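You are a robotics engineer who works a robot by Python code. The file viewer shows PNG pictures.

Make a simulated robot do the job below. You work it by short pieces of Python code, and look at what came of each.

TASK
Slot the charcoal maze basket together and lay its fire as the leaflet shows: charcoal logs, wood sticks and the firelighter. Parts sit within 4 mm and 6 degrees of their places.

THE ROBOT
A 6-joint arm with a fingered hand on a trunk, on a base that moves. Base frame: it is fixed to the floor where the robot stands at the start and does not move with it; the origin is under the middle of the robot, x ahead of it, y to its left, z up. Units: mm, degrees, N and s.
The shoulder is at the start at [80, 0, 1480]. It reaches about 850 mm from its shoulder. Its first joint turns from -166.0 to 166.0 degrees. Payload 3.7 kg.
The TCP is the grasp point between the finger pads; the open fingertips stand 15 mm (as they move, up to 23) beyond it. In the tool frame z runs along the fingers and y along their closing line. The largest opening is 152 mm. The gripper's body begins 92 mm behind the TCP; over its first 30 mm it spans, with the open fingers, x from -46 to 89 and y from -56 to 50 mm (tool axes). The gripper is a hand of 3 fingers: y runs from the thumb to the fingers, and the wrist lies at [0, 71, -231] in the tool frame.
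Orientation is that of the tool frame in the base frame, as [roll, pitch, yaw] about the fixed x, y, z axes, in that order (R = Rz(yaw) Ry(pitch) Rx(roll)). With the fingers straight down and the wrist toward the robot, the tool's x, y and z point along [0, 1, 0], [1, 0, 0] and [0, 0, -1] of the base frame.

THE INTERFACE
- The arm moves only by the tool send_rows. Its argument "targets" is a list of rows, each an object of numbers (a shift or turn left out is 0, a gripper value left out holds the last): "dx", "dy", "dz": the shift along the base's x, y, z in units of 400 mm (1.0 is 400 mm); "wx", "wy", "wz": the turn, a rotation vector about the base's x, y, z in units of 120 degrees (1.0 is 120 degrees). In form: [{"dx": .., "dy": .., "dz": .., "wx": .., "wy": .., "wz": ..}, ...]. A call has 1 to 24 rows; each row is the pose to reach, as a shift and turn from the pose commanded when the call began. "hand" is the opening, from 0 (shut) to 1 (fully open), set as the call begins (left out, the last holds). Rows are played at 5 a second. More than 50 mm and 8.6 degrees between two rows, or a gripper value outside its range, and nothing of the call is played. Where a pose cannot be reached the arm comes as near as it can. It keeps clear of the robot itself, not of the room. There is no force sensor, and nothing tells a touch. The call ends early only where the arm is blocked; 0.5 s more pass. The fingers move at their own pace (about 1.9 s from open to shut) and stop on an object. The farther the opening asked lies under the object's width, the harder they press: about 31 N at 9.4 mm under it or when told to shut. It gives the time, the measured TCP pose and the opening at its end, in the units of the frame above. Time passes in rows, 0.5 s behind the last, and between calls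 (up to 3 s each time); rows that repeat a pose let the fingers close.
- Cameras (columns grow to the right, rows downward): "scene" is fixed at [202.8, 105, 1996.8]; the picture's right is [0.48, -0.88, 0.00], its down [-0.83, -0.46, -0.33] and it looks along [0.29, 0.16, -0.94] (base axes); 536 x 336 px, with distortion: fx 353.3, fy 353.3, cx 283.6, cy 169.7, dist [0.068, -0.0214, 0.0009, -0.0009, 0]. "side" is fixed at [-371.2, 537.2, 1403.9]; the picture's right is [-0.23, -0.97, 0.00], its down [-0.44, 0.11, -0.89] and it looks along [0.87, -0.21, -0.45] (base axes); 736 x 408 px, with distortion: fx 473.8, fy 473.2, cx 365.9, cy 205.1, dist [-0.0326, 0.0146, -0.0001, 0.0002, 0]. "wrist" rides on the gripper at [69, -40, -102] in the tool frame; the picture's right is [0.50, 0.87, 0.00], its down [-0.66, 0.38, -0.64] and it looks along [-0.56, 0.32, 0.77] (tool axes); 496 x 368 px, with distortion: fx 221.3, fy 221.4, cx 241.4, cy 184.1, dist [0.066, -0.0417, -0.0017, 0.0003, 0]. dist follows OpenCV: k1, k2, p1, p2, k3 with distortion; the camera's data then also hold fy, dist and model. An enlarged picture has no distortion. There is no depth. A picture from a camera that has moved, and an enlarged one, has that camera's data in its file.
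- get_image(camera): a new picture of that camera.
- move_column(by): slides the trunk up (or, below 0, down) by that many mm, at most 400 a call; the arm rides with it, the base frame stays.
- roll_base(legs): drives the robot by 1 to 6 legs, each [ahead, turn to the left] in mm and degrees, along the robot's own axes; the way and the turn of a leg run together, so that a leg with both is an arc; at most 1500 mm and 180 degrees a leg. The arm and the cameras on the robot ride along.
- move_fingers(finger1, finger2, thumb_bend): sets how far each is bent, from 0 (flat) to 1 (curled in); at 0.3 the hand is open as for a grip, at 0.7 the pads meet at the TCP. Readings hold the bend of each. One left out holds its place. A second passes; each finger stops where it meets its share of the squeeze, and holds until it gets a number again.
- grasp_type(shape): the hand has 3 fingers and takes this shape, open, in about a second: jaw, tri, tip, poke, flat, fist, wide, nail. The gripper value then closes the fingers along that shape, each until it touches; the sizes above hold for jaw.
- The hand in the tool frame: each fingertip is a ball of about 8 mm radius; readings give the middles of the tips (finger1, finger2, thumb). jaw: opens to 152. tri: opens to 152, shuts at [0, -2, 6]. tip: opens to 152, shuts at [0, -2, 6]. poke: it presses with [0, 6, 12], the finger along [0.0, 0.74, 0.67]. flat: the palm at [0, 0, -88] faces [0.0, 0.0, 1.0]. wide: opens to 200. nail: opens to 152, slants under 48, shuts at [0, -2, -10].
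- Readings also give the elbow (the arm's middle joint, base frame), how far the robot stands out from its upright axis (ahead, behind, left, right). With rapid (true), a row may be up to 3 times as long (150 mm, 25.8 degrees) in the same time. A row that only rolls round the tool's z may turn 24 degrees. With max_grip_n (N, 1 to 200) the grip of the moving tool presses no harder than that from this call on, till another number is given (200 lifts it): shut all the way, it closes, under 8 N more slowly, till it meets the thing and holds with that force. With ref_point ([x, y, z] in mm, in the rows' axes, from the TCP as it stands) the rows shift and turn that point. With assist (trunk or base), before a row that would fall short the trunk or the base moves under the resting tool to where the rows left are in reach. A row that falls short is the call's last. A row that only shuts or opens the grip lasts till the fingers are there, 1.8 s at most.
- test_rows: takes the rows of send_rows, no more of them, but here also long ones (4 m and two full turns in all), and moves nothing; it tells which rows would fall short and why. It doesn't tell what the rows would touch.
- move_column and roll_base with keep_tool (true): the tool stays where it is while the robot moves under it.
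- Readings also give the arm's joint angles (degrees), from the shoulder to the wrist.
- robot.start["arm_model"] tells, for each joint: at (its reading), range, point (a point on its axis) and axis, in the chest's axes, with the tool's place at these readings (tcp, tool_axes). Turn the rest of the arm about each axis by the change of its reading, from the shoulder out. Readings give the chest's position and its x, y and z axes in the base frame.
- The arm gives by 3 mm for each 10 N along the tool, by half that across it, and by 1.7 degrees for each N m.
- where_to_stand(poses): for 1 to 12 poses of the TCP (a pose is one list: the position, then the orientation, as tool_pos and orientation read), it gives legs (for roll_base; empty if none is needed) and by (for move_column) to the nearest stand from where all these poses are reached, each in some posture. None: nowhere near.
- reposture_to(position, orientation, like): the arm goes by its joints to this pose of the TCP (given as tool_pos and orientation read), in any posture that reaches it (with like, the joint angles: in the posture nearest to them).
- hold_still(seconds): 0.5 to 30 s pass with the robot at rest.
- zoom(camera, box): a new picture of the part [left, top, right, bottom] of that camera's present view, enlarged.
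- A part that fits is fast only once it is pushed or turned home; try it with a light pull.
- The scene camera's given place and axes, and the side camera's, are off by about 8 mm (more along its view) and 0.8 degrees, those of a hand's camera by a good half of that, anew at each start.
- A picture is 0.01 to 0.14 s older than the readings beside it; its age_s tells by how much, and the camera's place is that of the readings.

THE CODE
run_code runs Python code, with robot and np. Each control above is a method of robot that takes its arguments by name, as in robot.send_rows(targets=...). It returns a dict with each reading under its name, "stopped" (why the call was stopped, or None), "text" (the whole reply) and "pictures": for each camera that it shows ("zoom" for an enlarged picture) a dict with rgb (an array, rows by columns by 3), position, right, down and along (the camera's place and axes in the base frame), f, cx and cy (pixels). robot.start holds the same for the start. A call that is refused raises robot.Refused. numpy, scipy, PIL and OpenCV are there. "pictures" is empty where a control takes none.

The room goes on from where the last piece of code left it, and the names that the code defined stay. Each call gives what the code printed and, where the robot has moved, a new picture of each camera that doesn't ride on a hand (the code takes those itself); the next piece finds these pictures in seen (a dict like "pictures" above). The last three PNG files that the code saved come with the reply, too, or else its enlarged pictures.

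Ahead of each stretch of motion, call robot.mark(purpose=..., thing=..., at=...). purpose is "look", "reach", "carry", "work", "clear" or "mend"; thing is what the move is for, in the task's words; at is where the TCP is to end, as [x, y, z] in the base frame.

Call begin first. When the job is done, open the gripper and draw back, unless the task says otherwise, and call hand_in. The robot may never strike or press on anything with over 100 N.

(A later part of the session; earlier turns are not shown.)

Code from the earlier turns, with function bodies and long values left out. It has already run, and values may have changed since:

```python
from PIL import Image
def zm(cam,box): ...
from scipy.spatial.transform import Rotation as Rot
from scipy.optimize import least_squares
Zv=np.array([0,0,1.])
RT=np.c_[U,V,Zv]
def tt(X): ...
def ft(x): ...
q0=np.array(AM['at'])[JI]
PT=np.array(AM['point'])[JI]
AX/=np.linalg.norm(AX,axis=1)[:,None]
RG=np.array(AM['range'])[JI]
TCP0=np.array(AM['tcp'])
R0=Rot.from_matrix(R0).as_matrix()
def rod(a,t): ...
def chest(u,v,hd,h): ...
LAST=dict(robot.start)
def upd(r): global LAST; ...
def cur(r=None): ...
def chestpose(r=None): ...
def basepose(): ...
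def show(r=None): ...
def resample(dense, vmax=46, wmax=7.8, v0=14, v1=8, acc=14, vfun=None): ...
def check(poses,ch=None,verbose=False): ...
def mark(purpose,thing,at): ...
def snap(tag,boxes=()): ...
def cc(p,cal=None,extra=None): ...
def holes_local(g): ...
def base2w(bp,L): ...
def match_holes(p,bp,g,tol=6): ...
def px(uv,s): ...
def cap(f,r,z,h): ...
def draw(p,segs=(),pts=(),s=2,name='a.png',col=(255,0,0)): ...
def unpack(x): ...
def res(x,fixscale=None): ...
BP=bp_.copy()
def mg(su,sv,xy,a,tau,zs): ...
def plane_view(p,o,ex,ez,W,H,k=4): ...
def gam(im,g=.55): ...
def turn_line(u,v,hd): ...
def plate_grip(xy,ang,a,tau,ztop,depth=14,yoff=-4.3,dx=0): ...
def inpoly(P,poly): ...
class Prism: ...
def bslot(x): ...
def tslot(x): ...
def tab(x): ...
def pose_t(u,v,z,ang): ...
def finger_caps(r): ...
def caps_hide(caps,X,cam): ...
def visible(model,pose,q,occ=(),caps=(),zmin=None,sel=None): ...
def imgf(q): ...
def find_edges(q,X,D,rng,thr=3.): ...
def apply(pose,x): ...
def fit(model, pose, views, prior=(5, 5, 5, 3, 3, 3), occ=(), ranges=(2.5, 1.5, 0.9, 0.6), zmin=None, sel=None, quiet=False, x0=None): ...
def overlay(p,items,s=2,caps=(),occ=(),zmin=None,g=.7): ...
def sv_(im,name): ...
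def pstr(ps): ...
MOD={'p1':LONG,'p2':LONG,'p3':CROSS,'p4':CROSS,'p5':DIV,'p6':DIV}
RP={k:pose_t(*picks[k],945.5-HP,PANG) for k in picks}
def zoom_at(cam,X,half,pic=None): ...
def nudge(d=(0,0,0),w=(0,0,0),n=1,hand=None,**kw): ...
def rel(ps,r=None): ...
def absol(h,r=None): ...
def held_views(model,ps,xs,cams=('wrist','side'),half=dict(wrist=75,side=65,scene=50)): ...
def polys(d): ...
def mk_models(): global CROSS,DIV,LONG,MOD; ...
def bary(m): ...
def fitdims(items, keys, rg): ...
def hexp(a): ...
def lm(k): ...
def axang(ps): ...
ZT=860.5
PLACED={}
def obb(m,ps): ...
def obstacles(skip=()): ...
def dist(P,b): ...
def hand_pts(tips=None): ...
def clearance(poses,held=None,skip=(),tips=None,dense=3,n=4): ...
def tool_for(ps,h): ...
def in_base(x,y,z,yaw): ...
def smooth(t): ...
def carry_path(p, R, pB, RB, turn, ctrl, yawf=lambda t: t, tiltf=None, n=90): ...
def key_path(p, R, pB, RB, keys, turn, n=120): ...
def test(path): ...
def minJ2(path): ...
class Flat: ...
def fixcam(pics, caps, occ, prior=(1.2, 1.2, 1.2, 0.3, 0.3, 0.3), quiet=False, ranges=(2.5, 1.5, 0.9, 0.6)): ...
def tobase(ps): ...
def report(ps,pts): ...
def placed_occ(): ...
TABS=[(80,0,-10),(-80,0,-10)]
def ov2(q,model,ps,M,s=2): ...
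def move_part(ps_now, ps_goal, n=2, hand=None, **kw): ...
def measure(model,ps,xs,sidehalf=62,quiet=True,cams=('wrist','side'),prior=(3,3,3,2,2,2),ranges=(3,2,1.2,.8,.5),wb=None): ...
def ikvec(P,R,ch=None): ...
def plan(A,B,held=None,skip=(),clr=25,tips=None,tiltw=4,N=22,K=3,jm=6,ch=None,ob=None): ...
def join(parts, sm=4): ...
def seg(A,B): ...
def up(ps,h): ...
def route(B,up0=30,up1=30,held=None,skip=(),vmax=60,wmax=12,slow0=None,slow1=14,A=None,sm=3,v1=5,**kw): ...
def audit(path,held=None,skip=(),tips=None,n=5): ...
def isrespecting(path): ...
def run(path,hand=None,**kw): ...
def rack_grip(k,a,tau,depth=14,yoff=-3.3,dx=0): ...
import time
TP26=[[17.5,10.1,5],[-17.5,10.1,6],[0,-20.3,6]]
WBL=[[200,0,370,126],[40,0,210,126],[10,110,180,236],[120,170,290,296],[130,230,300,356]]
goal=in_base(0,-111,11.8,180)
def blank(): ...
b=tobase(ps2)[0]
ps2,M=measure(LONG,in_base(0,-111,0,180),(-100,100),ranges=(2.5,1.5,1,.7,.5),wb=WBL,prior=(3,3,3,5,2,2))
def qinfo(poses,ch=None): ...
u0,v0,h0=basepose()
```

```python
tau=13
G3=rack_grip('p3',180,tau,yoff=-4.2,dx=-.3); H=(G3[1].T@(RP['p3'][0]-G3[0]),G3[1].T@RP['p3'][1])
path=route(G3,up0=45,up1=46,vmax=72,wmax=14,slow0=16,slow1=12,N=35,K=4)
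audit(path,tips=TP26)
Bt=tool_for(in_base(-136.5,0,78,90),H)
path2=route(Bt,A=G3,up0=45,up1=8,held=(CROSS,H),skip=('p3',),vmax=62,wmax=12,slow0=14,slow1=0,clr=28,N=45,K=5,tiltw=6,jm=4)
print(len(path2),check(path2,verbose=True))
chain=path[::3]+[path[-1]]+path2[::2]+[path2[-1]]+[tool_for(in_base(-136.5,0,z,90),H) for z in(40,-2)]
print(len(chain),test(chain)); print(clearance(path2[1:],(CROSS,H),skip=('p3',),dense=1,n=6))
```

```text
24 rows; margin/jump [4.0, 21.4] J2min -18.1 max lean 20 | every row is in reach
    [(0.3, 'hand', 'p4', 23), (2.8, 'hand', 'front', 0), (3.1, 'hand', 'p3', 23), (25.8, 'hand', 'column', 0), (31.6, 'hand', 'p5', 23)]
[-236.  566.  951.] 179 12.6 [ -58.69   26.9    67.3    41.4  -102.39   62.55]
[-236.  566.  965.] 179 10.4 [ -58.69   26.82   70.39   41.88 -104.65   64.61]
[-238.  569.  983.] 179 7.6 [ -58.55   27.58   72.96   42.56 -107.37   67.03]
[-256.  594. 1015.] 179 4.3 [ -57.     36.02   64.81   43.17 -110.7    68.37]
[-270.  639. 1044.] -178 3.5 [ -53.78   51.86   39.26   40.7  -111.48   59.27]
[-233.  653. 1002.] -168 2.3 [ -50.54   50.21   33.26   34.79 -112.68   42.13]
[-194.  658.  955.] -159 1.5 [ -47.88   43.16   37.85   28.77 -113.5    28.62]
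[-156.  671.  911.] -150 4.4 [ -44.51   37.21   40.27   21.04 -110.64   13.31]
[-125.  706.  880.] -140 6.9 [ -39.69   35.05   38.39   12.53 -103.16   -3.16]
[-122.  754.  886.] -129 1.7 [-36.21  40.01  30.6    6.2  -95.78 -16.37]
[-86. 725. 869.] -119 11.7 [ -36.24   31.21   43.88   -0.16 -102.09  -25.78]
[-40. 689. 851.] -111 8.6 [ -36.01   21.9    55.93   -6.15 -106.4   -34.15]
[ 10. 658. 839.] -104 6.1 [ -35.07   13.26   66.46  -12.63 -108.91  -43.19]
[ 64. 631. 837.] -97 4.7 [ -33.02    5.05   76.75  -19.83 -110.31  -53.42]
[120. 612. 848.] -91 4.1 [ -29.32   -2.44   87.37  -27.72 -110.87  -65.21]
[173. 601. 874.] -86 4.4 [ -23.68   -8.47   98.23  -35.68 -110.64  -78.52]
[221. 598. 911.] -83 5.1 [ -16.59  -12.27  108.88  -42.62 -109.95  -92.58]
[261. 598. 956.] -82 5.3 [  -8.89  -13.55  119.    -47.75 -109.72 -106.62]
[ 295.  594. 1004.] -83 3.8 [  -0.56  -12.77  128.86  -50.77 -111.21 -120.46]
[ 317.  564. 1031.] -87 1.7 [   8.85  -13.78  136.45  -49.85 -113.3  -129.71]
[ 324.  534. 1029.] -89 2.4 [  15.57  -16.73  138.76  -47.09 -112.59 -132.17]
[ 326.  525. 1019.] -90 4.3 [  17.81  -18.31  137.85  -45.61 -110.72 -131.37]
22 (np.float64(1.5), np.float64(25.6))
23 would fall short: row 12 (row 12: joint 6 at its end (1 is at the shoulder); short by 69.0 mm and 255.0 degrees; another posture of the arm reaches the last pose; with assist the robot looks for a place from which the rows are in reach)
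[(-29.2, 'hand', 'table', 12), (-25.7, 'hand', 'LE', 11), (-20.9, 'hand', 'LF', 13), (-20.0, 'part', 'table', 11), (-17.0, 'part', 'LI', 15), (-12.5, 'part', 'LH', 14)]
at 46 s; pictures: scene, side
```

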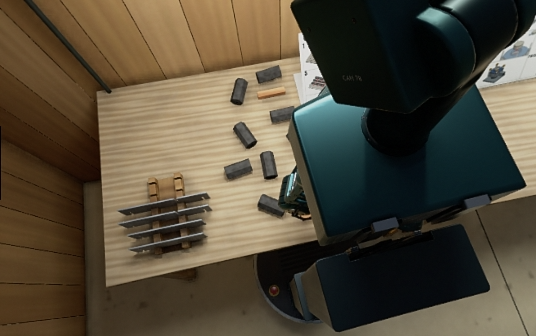

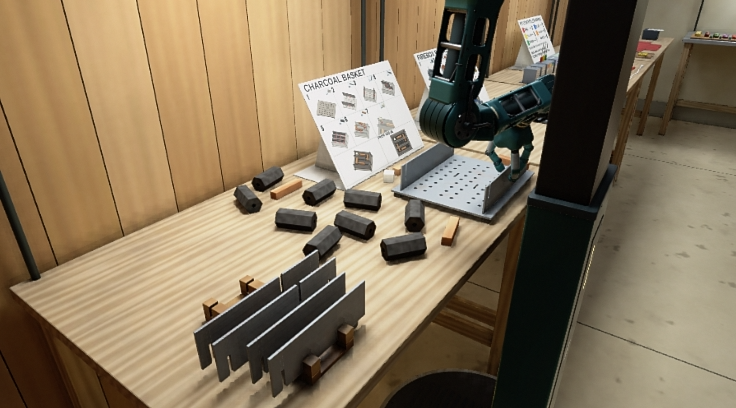

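```python
def torows(poses,p0,R0_):
    rows=[];prev=np.zeros(3)
    for p,R in poses:
        d=(p-p0)/400; w=np.degrees(Rot.from_matrix(R@R0_.T).as_rotvec()); n=np.linalg.norm(w)
        if n>1e-6: w=min([w,w-360*w/n,w+360*w/n],key=lambda c:np.linalg.norm(c-prev))
        prev=w; w=w/120
        rows.append(dict(dx=float(d[0]),dy=float(d[1]),dz=float(d[2]),wx=float(w[0]),wy=float(w[1]),wz=float(w[2])))
    return rows
def fkvec(Q,ch=None):
    c,Rc=ch or chestpose(); N=len(Q); R=np.tile(np.eye(3),(N,1,1)); t=np.zeros((N,3))
    for i in range(6):
        Ri=Rot.from_rotvec(np.outer(np.radians(Q[:,i]-q0[i]),AX[i])).as_matrix(); t=np.einsum('nij,nj->ni',R,PT[i]-Ri@PT[i])+t; R=R@Ri
    return c+(R@TCP0+t)@Rc.T,Rc@R@R0
def plan(A,B,held=None,skip=(),clr=25,tips=None,tiltw=6,N=36,K=4,jm=5,ch=None,ob=None):
    ob=ob or obstacles(skip); ob['table']=(ft([140,705,ZT-300]),RT,np.array([900,355,300.]))
    keys=list(ob); C=np.array([ob[k][0] for k in keys]);RB_=np.array([ob[k][1] for k in keys]);Hf=np.array([ob[k][2] for k in keys])
    Pt,Rr=hand_pts(tips); ii=np.r_[np.arange(0,54,3),17,35,53,54,55,56,57]; Pt=Pt[ii];Rr=Rr[ii]
    if held:
        m,h=held; lo=np.array([m.poly[:,0].min(),-m.t/2,m.poly[:,1].min()]);hi=np.array([m.poly[:,0].max(),m.t/2,m.poly[:,1].max()])
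        g=[np.linspace(lo[i],hi[i],max(2,int((hi[i]-lo[i])/24)+1)) if hi[i]-lo[i]>6 else [0] for i in range(3)]; g[2]=[lo[2],hi[2]]
        Q=np.array(np.meshgrid(*g)).reshape(3,-1).T; Pt=np.r_[Pt,h[0]+Q@h[1].T];Rr=np.r_[Rr,np.zeros(len(Q))]
    qa=ikvec(A[0][None],A[1][None],ch)[0][0];qb=ikvec(B[0][None],B[1][None],ch)[0][0]
    Pe,Re=fkvec(np.array([qa,qb]),ch); ea,eb=A[0]-Pe[0],B[0]-Pe[1]; upA,upB=A[1].T@Zv,B[1].T@Zv
    def gen(x,t):
        Q=qa+np.outer(t,qb-qa)+np.sin(np.pi*np.outer(t,np.arange(1,K+1)))@x.reshape(K,6); P,R=fkvec(Q,ch)
        return P+np.outer(1-t,ea)+np.outer(t,eb),R,Q
    def dists(P,R):
        W=P[:,None]+np.einsum('nij,pj->npi',R,Pt); d=np.abs(np.einsum('npbi,bij->npbj',W[:,:,None]-C[None,None],RB_,optimize=True))-Hf
        return (np.sqrt((np.maximum(d,0)**2).sum(3))+np.minimum(d.max(3),0)-Rr[None,:,None]).min(1)
    t=np.linspace(0,1,N); P,R,_=gen(np.zeros(6*K),t); d0=dists(P,R); Ls=np.linalg.norm(np.diff(P,axis=0),axis=1).sum()
    keep=d0.min(0)<260; C,RB_,Hf=C[keep],RB_[keep],Hf[keep]; d0=d0[:,keep]; one=np.ones(keep.sum())
    need=np.minimum(clr,np.minimum(d0[0]+np.outer(t,one)*Ls*.12,d0[-1]+np.outer(1-t,one)*Ls*.12))
    lo=RG[:,0]+jm;hi=RG[:,1]-jm;lo[1]=-18;hi[2]=143;lo[2]=32
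    lo=np.minimum(lo,np.minimum(qa,qb));hi=np.maximum(hi,np.maximum(qa,qb)); upr=np.outer(1-t,upA)+np.outer(t,upB)
    def rs(x):
        P,R,Q=gen(x,t); dR=(R[1:]-R[:-1]).reshape(N-1,9)*40
        return np.r_[np.diff(P,axis=0).ravel()*.12,dR.ravel()*.5,((R[:,2,:]-upr)*57).ravel()*.04*tiltw,np.diff(Q,axis=0).ravel()*.15,
          (np.maximum(lo-Q,0)+np.maximum(Q-hi,0)).ravel()*6,np.maximum(need-dists(P,R),0).ravel()*1.5]
    x=np.zeros((K,6)); x[0,1]=6; x[0,2]=6 if qa[5]*qb[5]>0 else -5
    s=least_squares(rs,x.ravel(),x_scale=5,max_nfev=60,ftol=1e-4)
    P,R,Q=gen(s.x,np.linspace(0,1,90)); out=list(zip(P,R)); out[0]=A;out[-1]=B; return out
t0=time.time()
path=route(G3,up0=45,up1=46,vmax=72,wmax=14,slow0=16,slow1=12); audit(path,tips=TP26)
path2=route(Bt,A=G3,up0=45,up1=8,held=(CROSS,H),skip=('p3',),vmax=62,wmax=12,slow0=14,slow1=0,clr=28,jm=4,N=45,K=5); print(time.time()-t0)
print(len(path2),check(path2,verbose=True)); print([round(float(np.degrees(np.arccos((R@H[1])[2,2])))) for p,R in path2])
chain=path[::3]+[path[-1]]+path2[::2]+[path2[-1]]+[tool_for(in_base(-136.5,0,z,90),H) for z in(40,-2)]
print(len(chain),test(chain)); print(clearance(path2[1:],(CROSS,H),skip=('p3',),dense=1,n=6))
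```

```text
21 rows; margin/jump [5.0, 15.0] J2min -18.0 max lean 20 | every row is in reach
    [(0.3, 'hand', 'p4', 20), (2.8, 'hand', 'front', 0), (3.1, 'hand', 'p3', 20), (25.8, 'hand', 'column', 0), (31.6, 'hand', 'p5', 20)]
10.045597076416016
[-236.  566.  951.] 179 12.6 [ -58.69   26.9    67.35   41.4  -102.42   62.58]
[-236.  566.  965.] 179 10.3 [ -58.68   26.81   70.51   41.89 -104.72   64.67]
[-233.  573.  979.] 180 7.2 [ -57.73   26.9    73.27   42.23 -107.8    65.23]
[-220.  593.  969.] -178 5.8 [ -54.72   27.11   70.76   41.01 -109.16   58.96]
[-203.  628.  956.] -172 3.8 [ -50.13   29.27   64.5    37.58 -111.19   47.51]
[-191.  685.  954.] -161 2.8 [ -45.77   34.24   56.21   28.1  -112.19   30.01]
[-172.  724.  951.] -149 2.8 [ -42.18   35.39   54.1    19.3  -112.22   13.53]
[-152.  751.  950.] -137 2.8 [ -39.17   35.52   54.03   11.41 -112.21   -2.22]
[-132.  769.  952.] -125 2.8 [ -36.76   35.43   54.99    4.07 -112.22  -17.32]
[-112.  782.  958.] -114 2.8 [ -34.86   35.23   56.79   -2.94 -112.23  -31.96]
[-92. 792. 966.] -102 2.8 [ -33.32   34.83   59.54   -9.77 -112.24  -46.41]
[-68. 799. 976.] -91 2.8 [ -31.97   33.99   63.56  -16.55 -112.24  -60.99]
[-37. 804. 989.] -79 2.8 [ -30.52   32.25   69.51  -23.42 -112.25  -76.18]
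[   9.  803. 1003.] -69 2.8 [ -28.34   28.55   78.88  -30.65 -112.24  -92.95]
[  68.  790. 1014.] -62 2.8 [ -25.     22.6    90.71  -36.6  -112.22 -107.93]
[ 124.  765. 1020.] -59 2.8 [ -21.05   16.11  101.63  -40.34 -112.21 -118.34]
[ 175.  733. 1024.] -59 2.8 [ -16.51    9.44  111.56  -42.79 -112.21 -125.87]
[ 222.  693. 1028.] -61 2.8 [ -11.27    2.75  120.54  -44.43 -112.21 -131.34]
[ 262.  647. 1031.] -65 2.8 [  -5.04   -3.9   128.5   -45.49 -112.22 -134.99]
[ 295.  596. 1033.] -73 2.8 [   2.87  -10.35  135.    -46.09 -112.22 -136.43]
[ 315.  554. 1032.] -82 2.8 [  10.95  -14.88  138.2   -46.24 -112.22 -135.19]
[ 323.  532. 1028.] -88 2.9 [  15.92  -16.99  138.99  -46.2  -112.14 -133.53]
[ 326.  525. 1019.] -90 4.3 [  17.81  -18.31  137.85  -45.61 -110.72 -131.37]
23 (np.float64(2.8), np.float64(17.5))
code55:46: RuntimeWarning: invalid value encountered in arccos
  print(len(path2),check(path2,verbose=True)); print([round(float(np.degrees(np.arccos((R@H[1])[2,2])))) for p,R in path2])
Traceback (most recent call last):
  File "code55", line 46, in <module>
    print(len(path2),check(path2,verbose=True)); print([round(float(np.degrees(np.arccos((R@H[1])[2,2])))) for p,R in path2])
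                                                        ~~~~~^^^^^^^^^^^^^^^^^^^^^^^^^^^^^^^^^^^^^^^^^^^^^
ValueError: cannot convert float NaN to integer
at 46 s; pictures: scene, side
```

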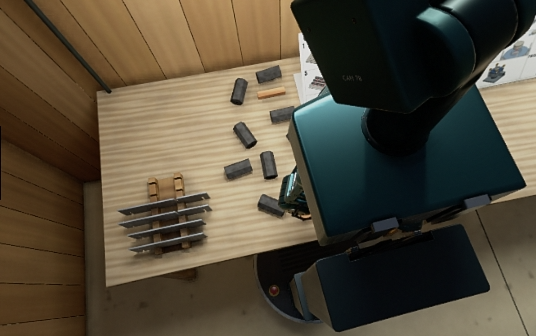

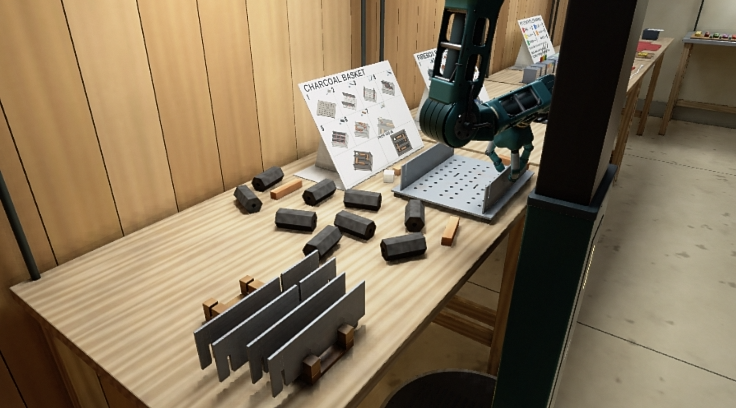

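```python
_obst=obstacles
def obstacles(skip=()):
    o=_obst(skip)
    if 'rack' not in skip: o['rack']=(ft([-238.5,542.5,878.5]),RT@rod(Zv,np.radians(-.85)),np.array([51,122,18.5]))
    return o
import inspect
def plan(A,B,held=None,skip=(),clr=25,tips=None,tiltw=6,N=36,K=4,jm=5,ch=None,ob=None,floor=0):
    ob=ob or obstacles(skip); ob['table']=(ft([140,705,ZT-300+floor]),RT,np.array([900,355,300.]))
    keys=list(ob); C=np.array([ob[k][0] for k in keys]);RB_=np.array([ob[k][1] for k in keys]);Hf=np.array([ob[k][2] for k in keys])
    Pt,Rr=hand_pts(tips); ii=np.r_[np.arange(0,54,3),17,35,53,54,55,56,57]; Pt=Pt[ii];Rr=Rr[ii]
    if held:
        m,h=held; lo=np.array([m.poly[:,0].min(),-m.t/2,m.poly[:,1].min()]);hi=np.array([m.poly[:,0].max(),m.t/2,m.poly[:,1].max()])
        g=[np.linspace(lo[i],hi[i],max(2,int((hi[i]-lo[i])/24)+1)) if hi[i]-lo[i]>6 else [0] for i in range(3)]; g[2]=[lo[2],hi[2]]
        Q=np.array(np.meshgrid(*g)).reshape(3,-1).T; Pt=np.r_[Pt,h[0]+Q@h[1].T];Rr=np.r_[Rr,np.zeros(len(Q))]
    qa=ikvec(A[0][None],A[1][None],ch)[0][0];qb=ikvec(B[0][None],B[1][None],ch)[0][0]
    Pe,Re=fkvec(np.array([qa,qb]),ch); ea,eb=A[0]-Pe[0],B[0]-Pe[1]; upA,upB=A[1].T@Zv,B[1].T@Zv
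    def gen(x,t):
        Q=qa+np.outer(t,qb-qa)+np.sin(np.pi*np.outer(t,np.arange(1,K+1)))@x.reshape(K,6); P,R=fkvec(Q,ch)
        return P+np.outer(1-t,ea)+np.outer(t,eb),R,Q
    def dists(P,R):
        W=(P[:,None]+Pt@R.transpose(0,2,1)).reshape(-1,3); d=np.abs((W[None]-C[:,None])@RB_)-Hf[:,None]
        d=np.sqrt((np.maximum(d,0)**2).sum(2))+np.minimum(d.max(2),0)
        return (d.reshape(len(C),len(P),-1)-Rr).min(2).T
    t=np.linspace(0,1,N); P,R,_=gen(np.zeros(6*K),t); d0=dists(P,R); Ls=np.linalg.norm(np.diff(P,axis=0),axis=1).sum()
    keep=d0.min(0)<220; C,RB_,Hf=C[keep],RB_[keep],Hf[keep]; d0=d0[:,keep]; one=np.ones(keep.sum())
    need=np.minimum(clr,np.minimum(d0[0]+np.outer(t,one)*Ls*.12,d0[-1]+np.outer(1-t,one)*Ls*.12))
    lo=RG[:,0]+jm;hi=RG[:,1]-jm;lo[1]=-18;hi[2]=143;lo[2]=32; T_=t[:,None]*25;T2=(1-t[:,None])*25
    lo=np.minimum(lo,np.minimum(qa+T_,qb+T2));hi=np.maximum(hi,np.maximum(qa-T_,qb-T2)); upr=np.outer(1-t,upA)+np.outer(t,upB)
    def rs(x):
        P,R,Q=gen(x,t); dR=(R[1:]-R[:-1]).reshape(N-1,9)*40; f=np.sqrt(N/36)
        return np.r_[np.diff(P,axis=0).ravel()*.12*f,dR.ravel()*.5*f,((R[:,2,:]-upr)*57).ravel()*.04*tiltw/f,np.diff(Q,axis=0).ravel()*.15*f,
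          (np.maximum(lo-Q,0)+np.maximum(Q-hi,0)).ravel()*6,np.maximum(need-dists(P,R),0).ravel()*1.5]
    x=np.zeros((K,6)); x[0,1]=6; x[0,2]=6 if qa[5]*qb[5]>0 else -5
    s=least_squares(rs,x.ravel(),x_scale=5,max_nfev=50,ftol=1e-4)
    P,R,Q=gen(s.x,np.linspace(0,1,90)); out=list(zip(P,R)); out[0]=A;out[-1]=B; return out
def part_tilt(path,H): return [round(float(np.degrees(np.arccos(min(1,(R@H[1])[2,2]))))) for p,R in path]
path2=route(Bt,A=G3,up0=45,up1=8,held=(CROSS,H),skip=('p3',),vmax=62,wmax=12,slow0=14,slow1=0,clr=28,jm=5,N=45,K=5,floor=25,tiltw=3)
print(len(path2),check(path2,verbose=True)); print(part_tilt(path2,H))
chain=path[::3]+[path[-1]]+path2[::2]+[path2[-1]]+[tool_for(in_base(-136.5,0,z,90),H) for z in(40,-2)]
print(len(chain),test(chain)); print(clearance(path2[1:],(CROSS,H),skip=('p3',),dense=1,n=6))
```

```text
[-236.  566.  951.] 179 12.6 [ -58.69   26.9    67.34   41.4  -102.42   62.58]
[-236.  566.  965.] 179 10.3 [ -58.69   26.81   70.48   41.89 -104.7    64.66]
[-238.  572.  983.] 180 7.6 [ -58.35   27.31   73.48   42.09 -107.43   66.15]
[-242.  612.  991.] -176 6.2 [ -55.59   30.18   70.88   38.11 -108.81   58.3 ]
[-232.  670.  989.] -166 5.2 [ -51.16   31.93   68.06   30.16 -109.77   42.87]
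[-211.  711.  980.] -155 4.9 [ -47.2    31.11   67.94   22.26 -110.06   26.52]
[-186.  738.  974.] -143 5.0 [ -43.42   28.9    70.16   15.48 -110.04   10.37]
[-158.  758.  971.] -131 5.1 [ -39.29   26.09   74.1     9.73 -109.95   -5.98]
[-125.  773.  975.] -120 5.1 [ -34.52   23.15   79.28    4.7  -109.9   -22.85]
[-84. 785. 983.] -109 5.1 [ -29.09   20.38   85.29    0.02 -109.94  -40.37]
[-36. 793. 994.] -98 5.0 [ -23.25   17.93   91.85   -4.74 -110.03  -58.41]
[  19.  796. 1007.] -88 4.9 [ -17.47   15.78   98.8    -9.97 -110.11  -76.51]
[  78.  793. 1021.] -78 4.9 [ -12.43   13.68  106.04  -16.08 -110.06  -93.79]
[ 136.  780. 1034.] -70 5.2 [  -8.8    11.07  113.54  -23.32 -109.79 -108.78]
[ 191.  753. 1043.] -66 5.6 [  -6.32    6.92  121.09  -31.27 -109.38 -119.54]
[ 237.  714. 1043.] -68 5.7 [  -3.21    1.47  127.12  -37.41 -109.35 -124.92]
[ 275.  666. 1037.] -74 5.2 [   1.49   -4.09  131.43  -41.19 -109.84 -127.72]
[ 304.  613. 1032.] -80 4.3 [   7.42   -9.51  134.81  -43.61 -110.66 -129.85]
[ 319.  566. 1029.] -85 3.5 [  12.83  -13.87  137.25  -45.09 -111.47 -131.5 ]
[ 325.  535. 1027.] -89 3.0 [  16.51  -16.73  138.73  -45.91 -111.97 -132.53]
[ 326.  525. 1019.] -90 4.3 [  17.81  -18.31  137.85  -45.61 -110.72 -131.37]
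21 (np.float64(3.0), np.float64(18.1))
[0, 0, 1, 6, 14, 21, 26, 31, 35, 38, 39, 38, 34, 28, 21, 16, 11, 7, 3, 1, 0]
22 every row is in reach
[(6.8, 'part', 'rack', 0), (8.4, 'part', 'back', 19), (8.7, 'part', 'front', 19), (11.3, 'hand', 'p4', 0), (26.9, 'part', 'LD', 11), (28.6, 'part', 'LF', 11)]
at 46 s; pictures: scene, side
```

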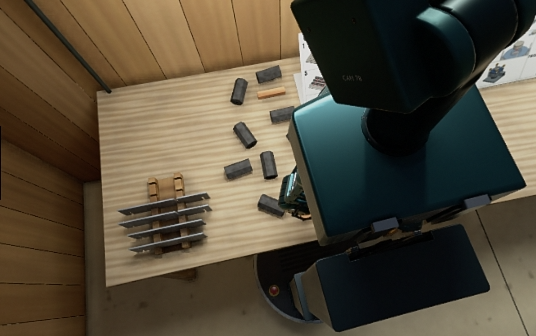

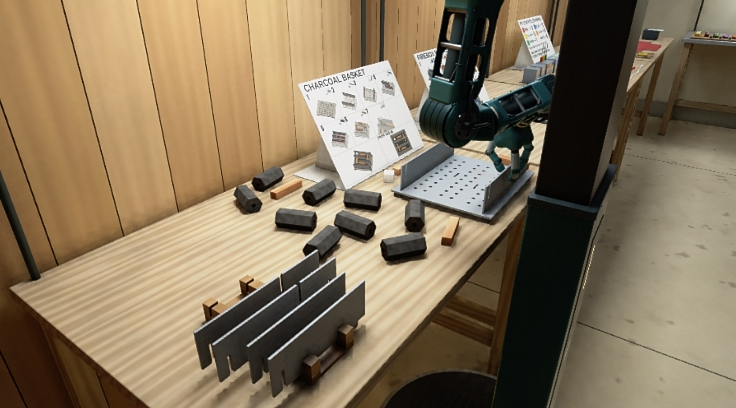

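```python
path=route(G3,up0=45,up1=46,vmax=72,wmax=14,slow0=16,slow1=12)
if audit(path,tips=TP26):
    mark('reach','cross wall 1',G3[0]); run(path,hand=26/152); show(); print(tt(G3[0]))
    v=snap('p3_open'); z=zm('wrist',[170,90,330,210]); sv_(overlay(z,[(MOD[k],RP[k]) for k in RP],caps=finger_caps(LAST),s=1.5),'a.png')
    err=tt(cur()[0]-G3[0])
    if np.abs(err).max()<2.2: nudge(hand=0); show()
```

```text
21 rows; margin/jump [5.0, 15.0] J2min -18.0 max lean 20 | every row is in reach
    [(0.3, 'hand', 'p4', 20), (2.8, 'hand', 'front', 0), (3.1, 'hand', 'p3', 20), (21.2, 'hand', 'rack', 20), (25.8, 'hand', 'column', 0)]
t 50.9 tcp [-238.3  567.9  940.4] a 179.25 lean [-12.98, 0.27] w 26.0 q [-58.5, 27.3, 0.0, 64.4, 41.0, -100.7, 60.7] base [208.1 333.   91.5] h 1480.1
   tips [[18.5, 11.3, 5.3], [-17.9, 10.5, 6.1], [0.0, -21.3, 6.0]] bend [0.63, 0.63, 0.63]
[-236.47  566.38  938.01]
at 51 s; pictures: scene, side, a.png
```

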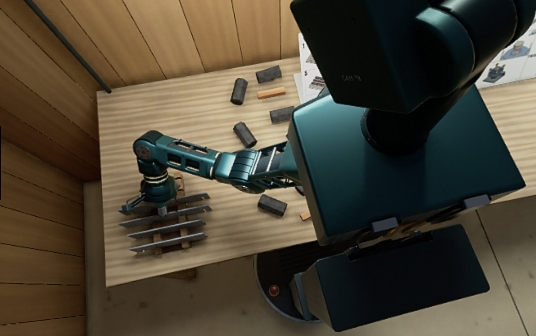

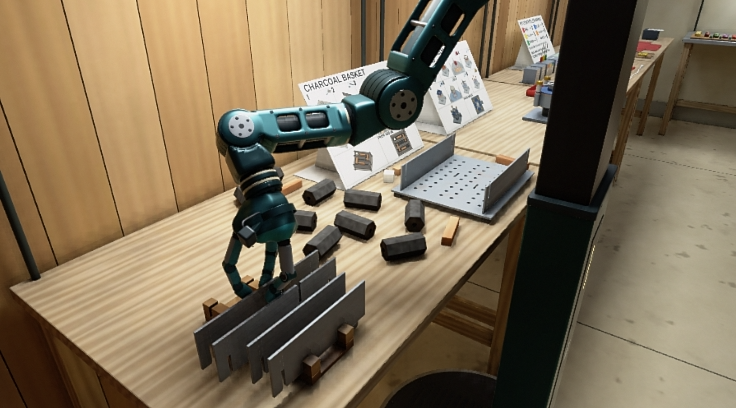

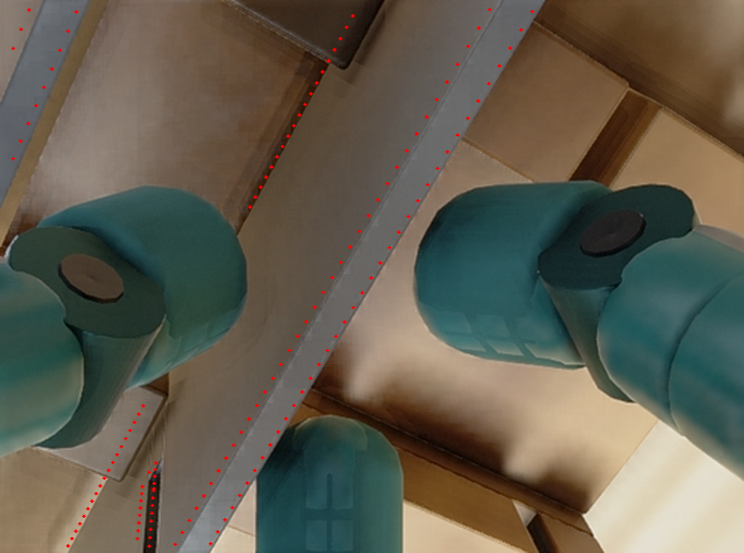

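```python
nudge((1.3,-.8,-2.2)); nudge(hand=0); show()
HELD=rel(RP['p3']); ps0=RP.pop('p3'); print(HELD[0])
Bt=tool_for(in_base(-136.5,0,79,90),HELD)
path2=route(Bt,up0=42,up1=8,held=(CROSS,HELD),vmax=62,wmax=11.5,slow0=14,slow1=20,clr=28,jm=4,N=45,K=5,floor=20,tiltw=12)
ok=audit(path2,(CROSS,HELD),n=7); print(part_tilt(path2,HELD)); print([tt(p).round().tolist() for p,R in path2])
```

```text
t 53.5 tcp [-236.1  566.7  937.9] a 179.25 lean [-12.79, 0.17] w 4.5 q [-58.6, 27.0, 0.0, 64.4, 40.9, -100.4, 60.6] base [206.8 332.7  91.5] h 1478.2
   tips [[4.6, 2.9, 4.5], [-4.9, 2.3, 4.8], [-0.5, -10.5, 5.3]] bend [0.71, 0.71, 0.68]
[-12.27  -4.14  60.02]
25 rows; margin/jump [2.9, 16.5] J2min -18.0 max lean 23 | every row is in reach
    [(-16.0, 'part', 'rack', 0), (8.8, 'hand', 'p4', 0), (9.3, 'part', 'back', 24), (9.6, 'part', 'front', 24), (20.3, 'part', 'table', 0), (24.6, 'part', 'LD', 14), (29.5, 'hand', 'rack', 0)]
[0, 0, 0, 1, 1, 6, 12, 16, 18, 20, 21, 20, 19, 16, 13, 9, 5, 2, 1, 2, 2, 1, 1, 0, 0]
[[-236.0, 567.0, 951.0], [-236.0, 567.0, 964.0], [-236.0, 575.0, 980.0], [-229.0, 616.0, 988.0], [-207.0, 670.0, 990.0], [-183.0, 722.0, 980.0], [-169.0, 756.0, 973.0], [-158.0, 780.0, 970.0], [-145.0, 797.0, 970.0], [-129.0, 811.0, 972.0], [-111.0, 821.0, 974.0], [-87.0, 829.0, 977.0], [-59.0, 835.0, 982.0], [-24.0, 839.0, 987.0], [19.0, 840.0, 994.0], [74.0, 834.0, 1002.0], [129.0, 813.0, 1009.0], [176.0, 778.0, 1015.0], [215.0, 733.0, 1020.0], [247.0, 683.0, 1026.0], [277.0, 631.0, 1031.0], [303.0, 579.0, 1033.0], [317.0, 548.0, 1031.0], [323.0, 532.0, 1029.0], [325.0, 525.0, 1020.0]]
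at 54 s; pictures: scene, side
```

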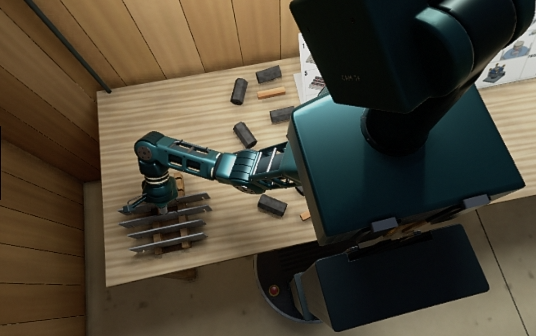

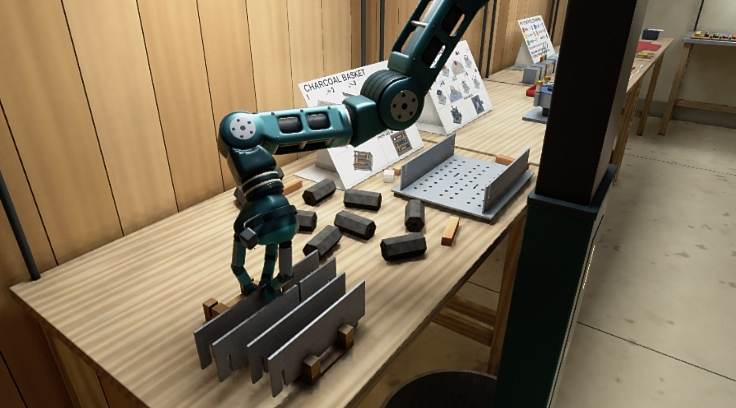

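```python
A=cur(); A1=up(A,50); B1=up(Bt,8)
mid=plan(A1,B1,(CROSS,HELD),clr=28,jm=4,N=45,K=5,floor=25,tiltw=12)
i=[k for k,(p,R) in enumerate(mid) if tt(p)[0]>228][0]
dense=join([seg(A,A1),mid[:i+1]],3)
path2=resample(dense,vmax=58,wmax=10.5,v0=8,v1=10,acc=16,vfun=lambda X:14+max(0,np.linalg.norm(X-A[0])-38)*1.2)
ok=audit(path2,(CROSS,HELD),n=6); print(part_tilt(path2,HELD),[tt(p).round().tolist() for p,R in path2[:5]])
if ok:
    mark('carry','cross wall 1',Bt[0]-Zv*79); run(path2); show()
    ps=absol(HELD); v,vs=held_views(CROSS,ps,(-85,85))
    ps2=fit(CROSS,ps,vs,occ=placed_occ(),ranges=(6,4,2.5,1.5,.9,.6)); print(pstr(ps));print(pstr(ps2))
    sv_(overlay(v['full'],[(CROSS,ps2)],caps=finger_caps(LAST),s=1.5),'a.png');sv_(overlay(vs[2][0],[(CROSS,ps2)],caps=finger_caps(LAST),s=1.5),'b.png')
```

```text
21 rows; margin/jump [2.3, 16.4] J2min 5.8 max lean 17 | every row is in reach
    [(-16.1, 'part', 'rack', 0), (8.7, 'hand', 'p4', 0), (20.3, 'part', 'table', 0), (26.6, 'part', 'LD', 14), (28.9, 'part', 'back', 20), (29.5, 'hand', 'rack', 0)]
[0, 0, 0, 1, 0, 0, 5, 8, 11, 12, 13, 12, 11, 8, 5, 2, 1, 1, 1, 1, 1] [[-236.0, 567.0, 951.0], [-236.0, 567.0, 965.0], [-236.0, 568.0, 979.0], [-236.0, 590.0, 988.0], [-230.0, 638.0, 989.0]]
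t 58.7 tcp [ 227.2  710.9 1012.1] a -62.45 lean [6.72, -11.14] w 4.4 q [-10.8, 5.9, 0.0, 112.4, -46.0, -110.0, -130.0] base [207.  333.2  91.5] h 1479.6
   tips [[4.6, 2.9, 4.5], [-4.9, 2.3, 4.8], [-0.5, -10.5, 5.3]] bend [0.71, 0.71, 0.68]
fit d [ 0.86  1.69  0.58  0.24 -0.9   0.59] sd [0.05 0.04 0.03 0.03 0.04 0.02] n/mad [(85, 0.04), (208, 0.1), (317, 0.1), (336, 0.09)]
uvz [232.38 711.8  950.93] yaw 117.62 pitch -0.12 lean -0.57
uvz [233.24 713.49 951.51] yaw 118.21 pitch -0.33 lean -1.47
at 59 s; pictures: scene, side, a.png, b.png
```

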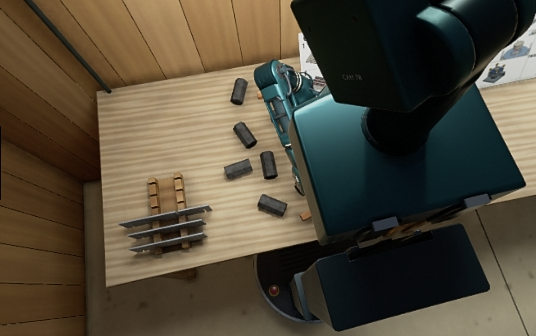

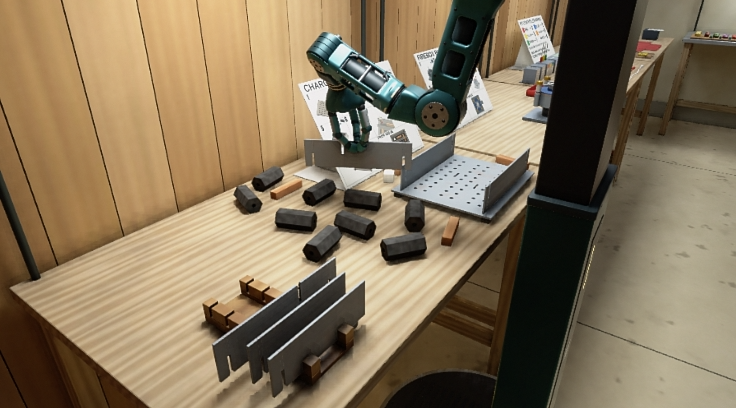

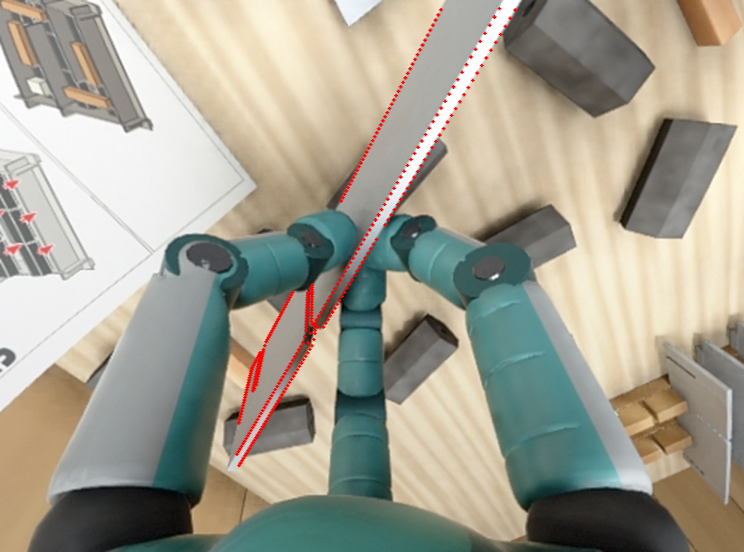

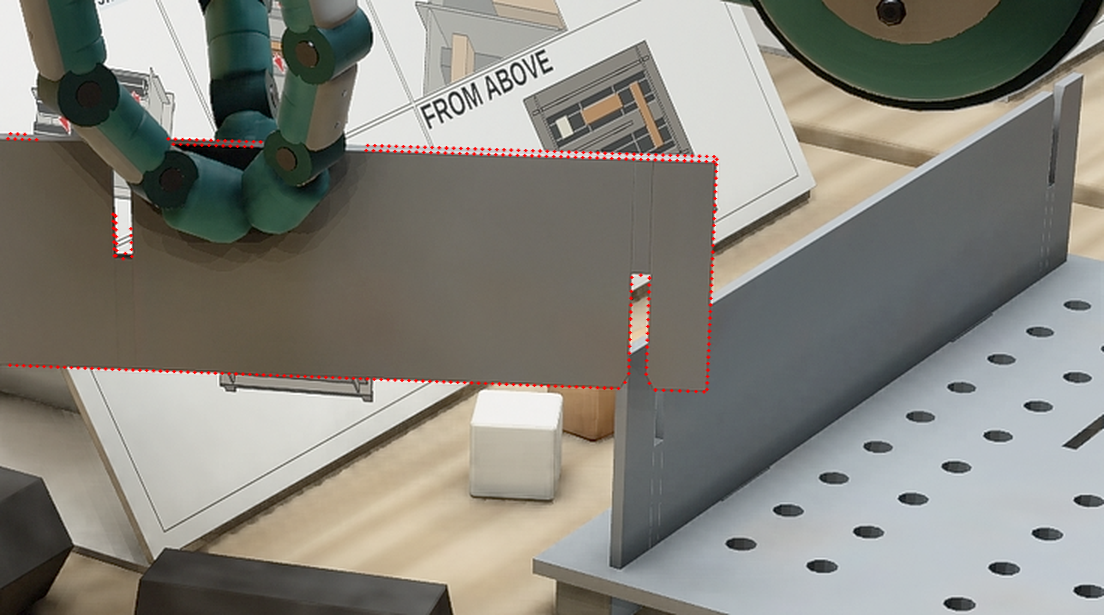

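```python
HELD=rel(ps2); Bt=tool_for(in_base(-136.5,0,77,90),HELD)
path=route(Bt,up0=2,up1=10,held=(CROSS,HELD),vmax=40,wmax=7,slow1=12,clr=18,jm=3.5,N=36,K=4,tiltw=10)
ok=audit(path,(CROSS,HELD),n=4); print(part_tilt(path,HELD),[tt(p).round().tolist() for p,R in path])
if ok and clearance(path,(CROSS,HELD))[0][0]>5:
    run(path); show()
    XP=[(111,0,0),(-111,0,0),(111,0,35),(-111,0,35)]
    WBC=[[200,0,370,126],[40,0,210,126],[10,110,180,236],[120,170,290,296],[130,230,300,356]]
    ps=absol(HELD); ps2,M=measure(CROSS,ps,(-85,85),quiet=False,wb=WBC); report(ps2,XP)
    sv_(overlay(M['v']['full'],[(CROSS,ps2)],caps=M['caps'],s=1.5),'a.png');sv_(ov2(M['sz'][1],CROSS,ps2,M,1.5),'b.png')
```

```text
9 rows; margin/jump [3.6, 6.8] J2min -18.3 max lean 13 | every row is in reach
    [(7.4, 'part', 'back', 8), (7.7, 'part', 'front', 8), (49.5, 'part', 'leaflet', 2), (51.3, 'part', 'LC', 0)]
[1, 1, 1, 1, 0, 1, 0, 0, 0] [[236.0, 697.0, 1015.0], [254.0, 672.0, 1016.0], [276.0, 643.0, 1017.0], [292.0, 612.0, 1021.0], [309.0, 580.0, 1027.0], [324.0, 549.0, 1030.0], [326.0, 534.0, 1029.0], [325.0, 527.0, 1026.0], [325.0, 524.0, 1018.0]]
t 60.9 tcp [ 324.9  523.4 1019.2] a -90.15 lean [-0.53, -12.11] w 4.4 q [19.2, -18.6, 0.0, 138.4, -44.3, -110.1, -131.6] base [207.2 332.7  91.5] h 1479.6
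   tips [[4.6, 2.9, 4.5], [-4.9, 2.3, 4.8], [-0.2, -10.9, 6.5]] bend [0.71, 0.71, 0.68]
fit d [-1.89 -0.89 -1.08  0.    0.05  0.04] sd [0.04 0.03 0.12 0.1  0.1  0.02] n/mad [(51, 0.05), (215, 0.04), (54, 0.03)]
fit d [-0.04 -0.15 -0.   -0.    0.   -0.01] sd [0.16 0.07 0.08 0.01 0.01 0.03] n/mad [(307, 0.07), (147, 0.07)]
fit d [ 0.91  0.81 -0.28 -0.26 -1.66 -0.42] sd [0.05 0.04 0.07 0.05 0.05 0.02] n/mad [(73, 0.04), (8, 0.17), (145, 0.15), (88, 0.11), (154, 0.12), (121, 0.2)]
in base: o [-135.25    0.93   78.14] yaw 89.82 pitch 0.32 lean -1.87 | pts [[-134.9, 111.93, 78.76], [-135.6, -110.06, 77.52], [-136.05, 111.74, 113.75], [-136.74, -110.26, 112.5]]
at 61 s; pictures: scene, side, a.png, b.png
```

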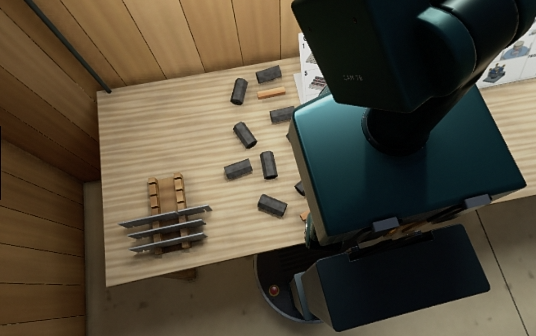

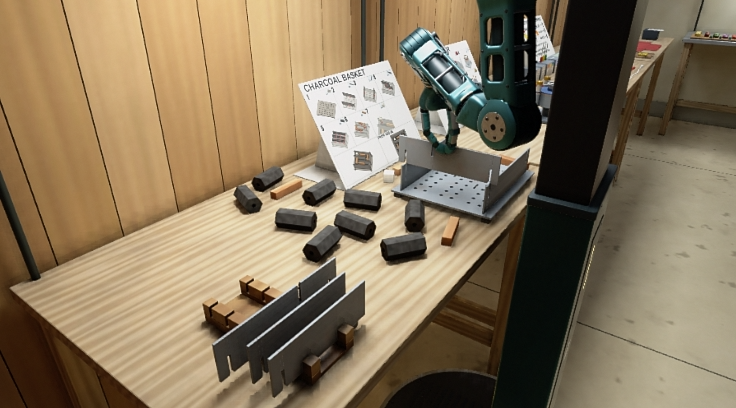

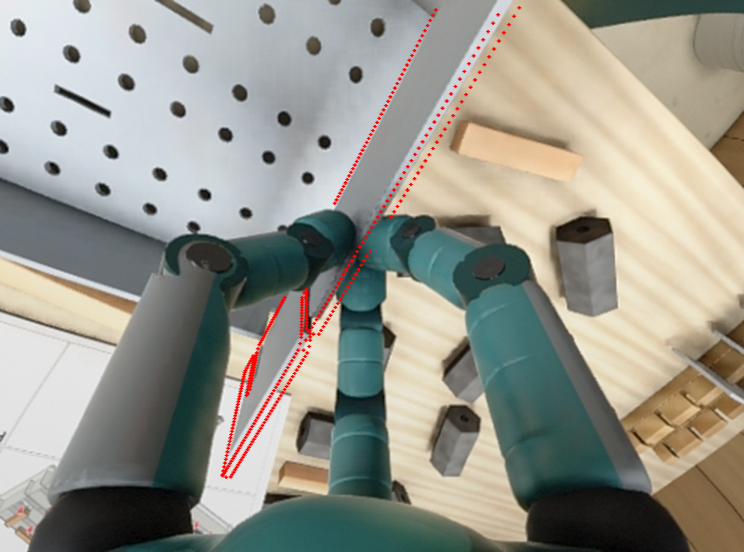

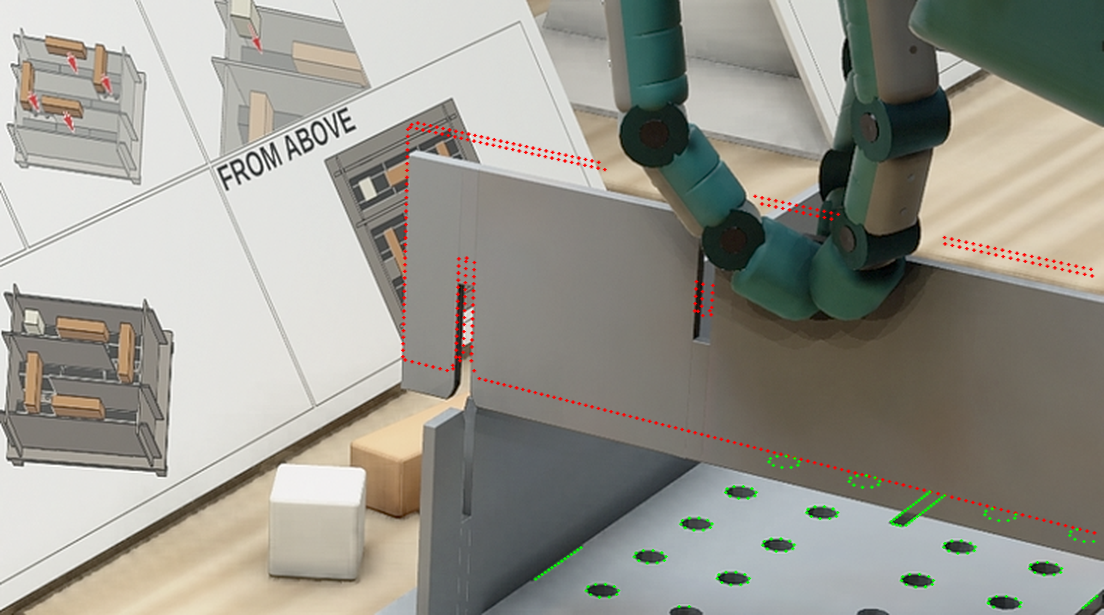

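```python
ps=(ps[0]-Zv*8,ps[1]); ps2,M=measure(CROSS,ps,(-85,85),quiet=False,wb=WBC); report(ps2,XP); print(rel(ps2)[0],HELD[0])
sv_(ov2(M['sz'][0],CROSS,ps2,M,1.5),'a.png');sv_(ov2(M['sz'][1],CROSS,ps2,M,1.5),'b.png'); sv_(ov2(M['wz'][3],CROSS,ps2,M,2),'c.png')
```

```text
fit d [-1.89 -0.89 -1.08 -0.    0.05  0.04] sd [0.04 0.03 0.12 0.1  0.1  0.02] n/mad [(51, 0.04), (215, 0.04), (54, 0.03)]
fit d [-0.01 -0.18  0.03  0.    0.   -0.02] sd [0.16 0.07 0.08 0.01 0.01 0.03] n/mad [(323, 0.08), (192, 0.08)]
fit d [-0.38  0.43  0.29 -0.73  0.44 -0.39] sd [0.04 0.03 0.02 0.02 0.03 0.02] n/mad [(103, 0.06), (15, 0.04), (216, 0.05), (139, 0.06), (363, 0.1), (327, 0.11)]
in base: o [-136.54    0.56   70.72] yaw 89.84 pitch -0.15 lean 0.23 | pts [[-136.23, 111.56, 70.42], [-136.86, -110.44, 71.01], [-136.09, 111.65, 105.42], [-136.71, -110.35, 106.01]]
[-15.25  -5.38  66.67] [-13.21  -5.7   59.22]
at 61 s; pictures: a.png, b.png, c.png
```

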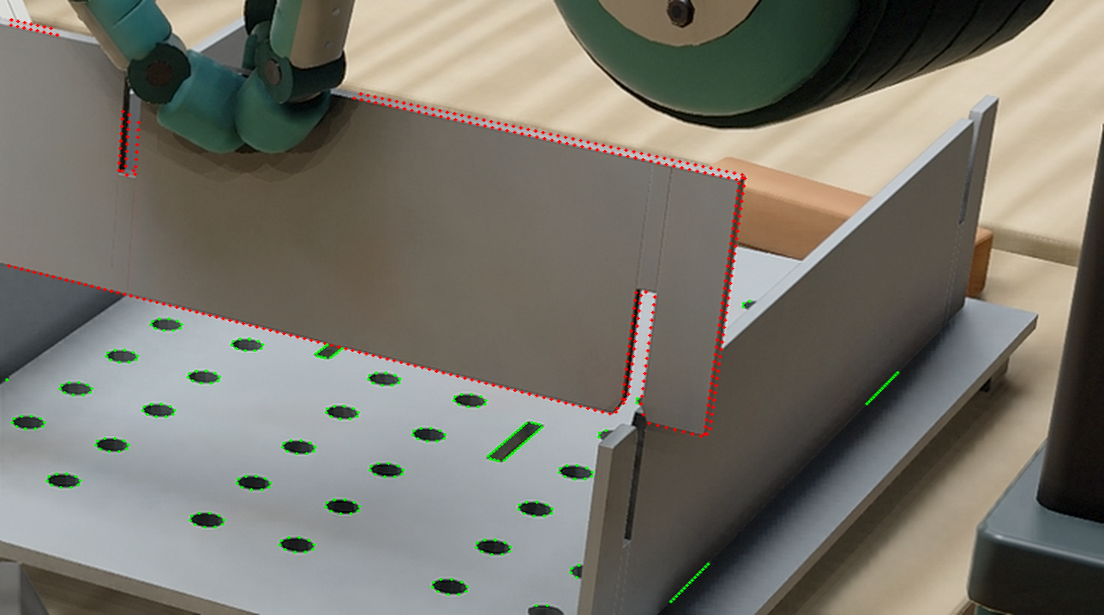

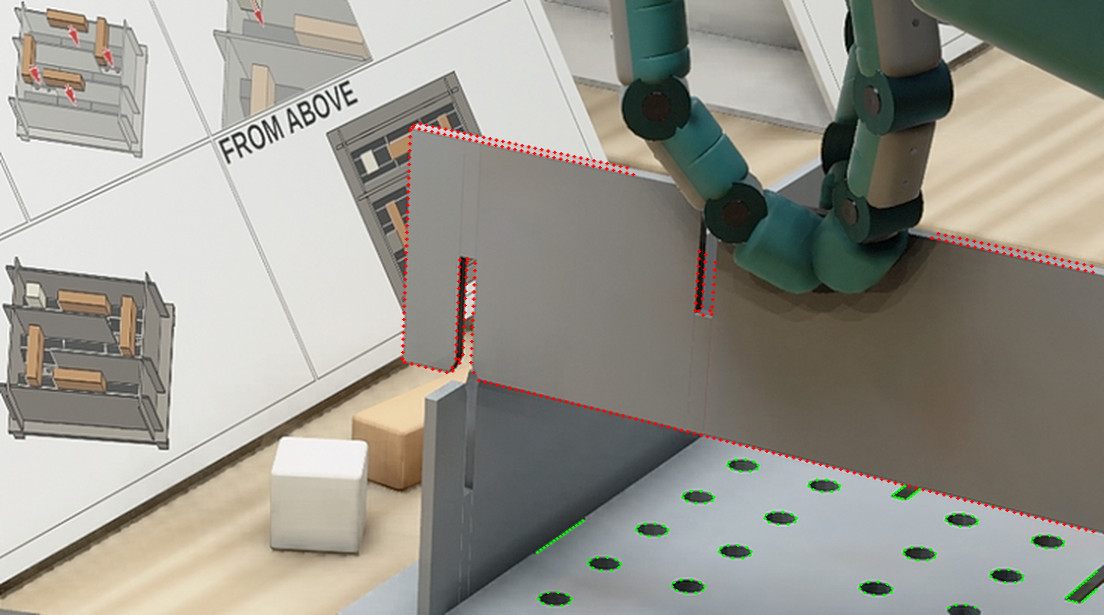

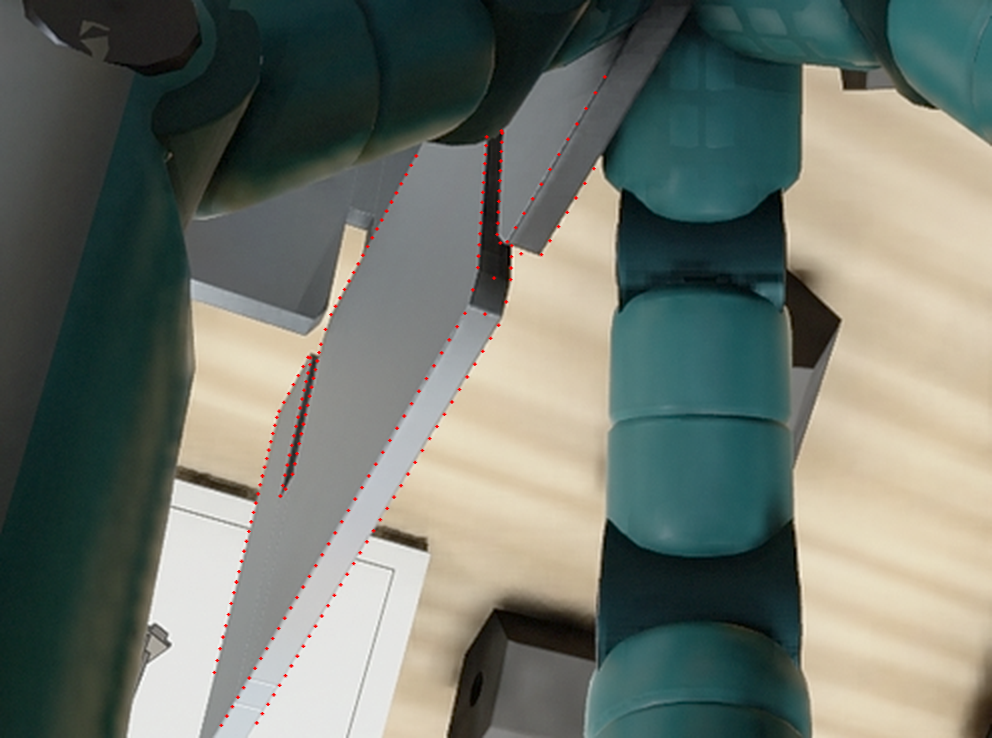

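```python
def descend(zs,d=(0,0),w=(0,0,0),nd=2):
    rows=[]
    for i,z in enumerate(zs):
        f=min(1,(i+1)/nd); D=ft([d[0]*f,d[1]*f,z])/400; W=ft(np.array(w)*f)/120
        rows.append(dict(dx=float(D[0]),dy=float(D[1]),dz=float(D[2]),wx=float(W[0]),wy=float(W[1]),wz=float(W[2])))
    return upd(robot.send_rows(targets=rows))
descend([-3,-9,-16,-23,-29,-33,-37,-41],d=(0,-.7)); show()
ps2,M=measure(CROSS,in_base(-136.5,0,29.7,90),(-85,85),quiet=False,wb=WBC,ranges=(6,4,2.5,1.2,.8,.5),prior=(3,3,6,2,2,2)); report(ps2,XP); print(rel(ps2)[0])
sv_(ov2(M['sz'][0],CROSS,ps2,M,1.5),'a.png');sv_(ov2(M['sz'][1],CROSS,ps2,M,1.5),'b.png')
```

```text
t 62.8 tcp [326.8 523.2 978.9] a -90.05 lean [-0.51, -12.11] w 4.4 q [19.7, -21.1, 0.0, 131.1, -42.2, -102.6, -124.9] base [206.8 333.1  91.5] h 1479.7
   tips [[4.6, 2.9, 4.5], [-4.9, 2.3, 4.8], [-0.2, -10.9, 6.5]] bend [0.71, 0.71, 0.68]
fit d [-1.55 -0.24 -0.83  0.09  0.07 -0.08] sd [0.04 0.04 0.15 0.11 0.13 0.03] n/mad [(42, 0.09), (137, 0.06), (48, 0.03)]
fit d [ 0.11 -0.11  0.02 -0.    0.   -0.03] sd [0.16 0.08 0.08 0.01 0.01 0.02] n/mad [(170, 0.07), (119, 0.07)]
fit d [ 0.59 -0.47  1.94  0.13  0.61  0.03] sd [0.04 0.04 0.02 0.02 0.04 0.02] n/mad [(103, 0.1), (8, 0.06), (186, 0.07), (124, 0.06), (323, 0.1), (285, 0.1)]
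in base: o [-135.91   -0.47   31.64] yaw 90.03 pitch 0.13 lean 0.61 | pts [[-135.98, 110.53, 31.89], [-135.85, -111.47, 31.39], [-135.61, 110.45, 66.89], [-135.48, -111.55, 66.39]]
[-14.15  -4.15  65.66]
at 63 s; pictures: scene, side, a.png, b.png
```

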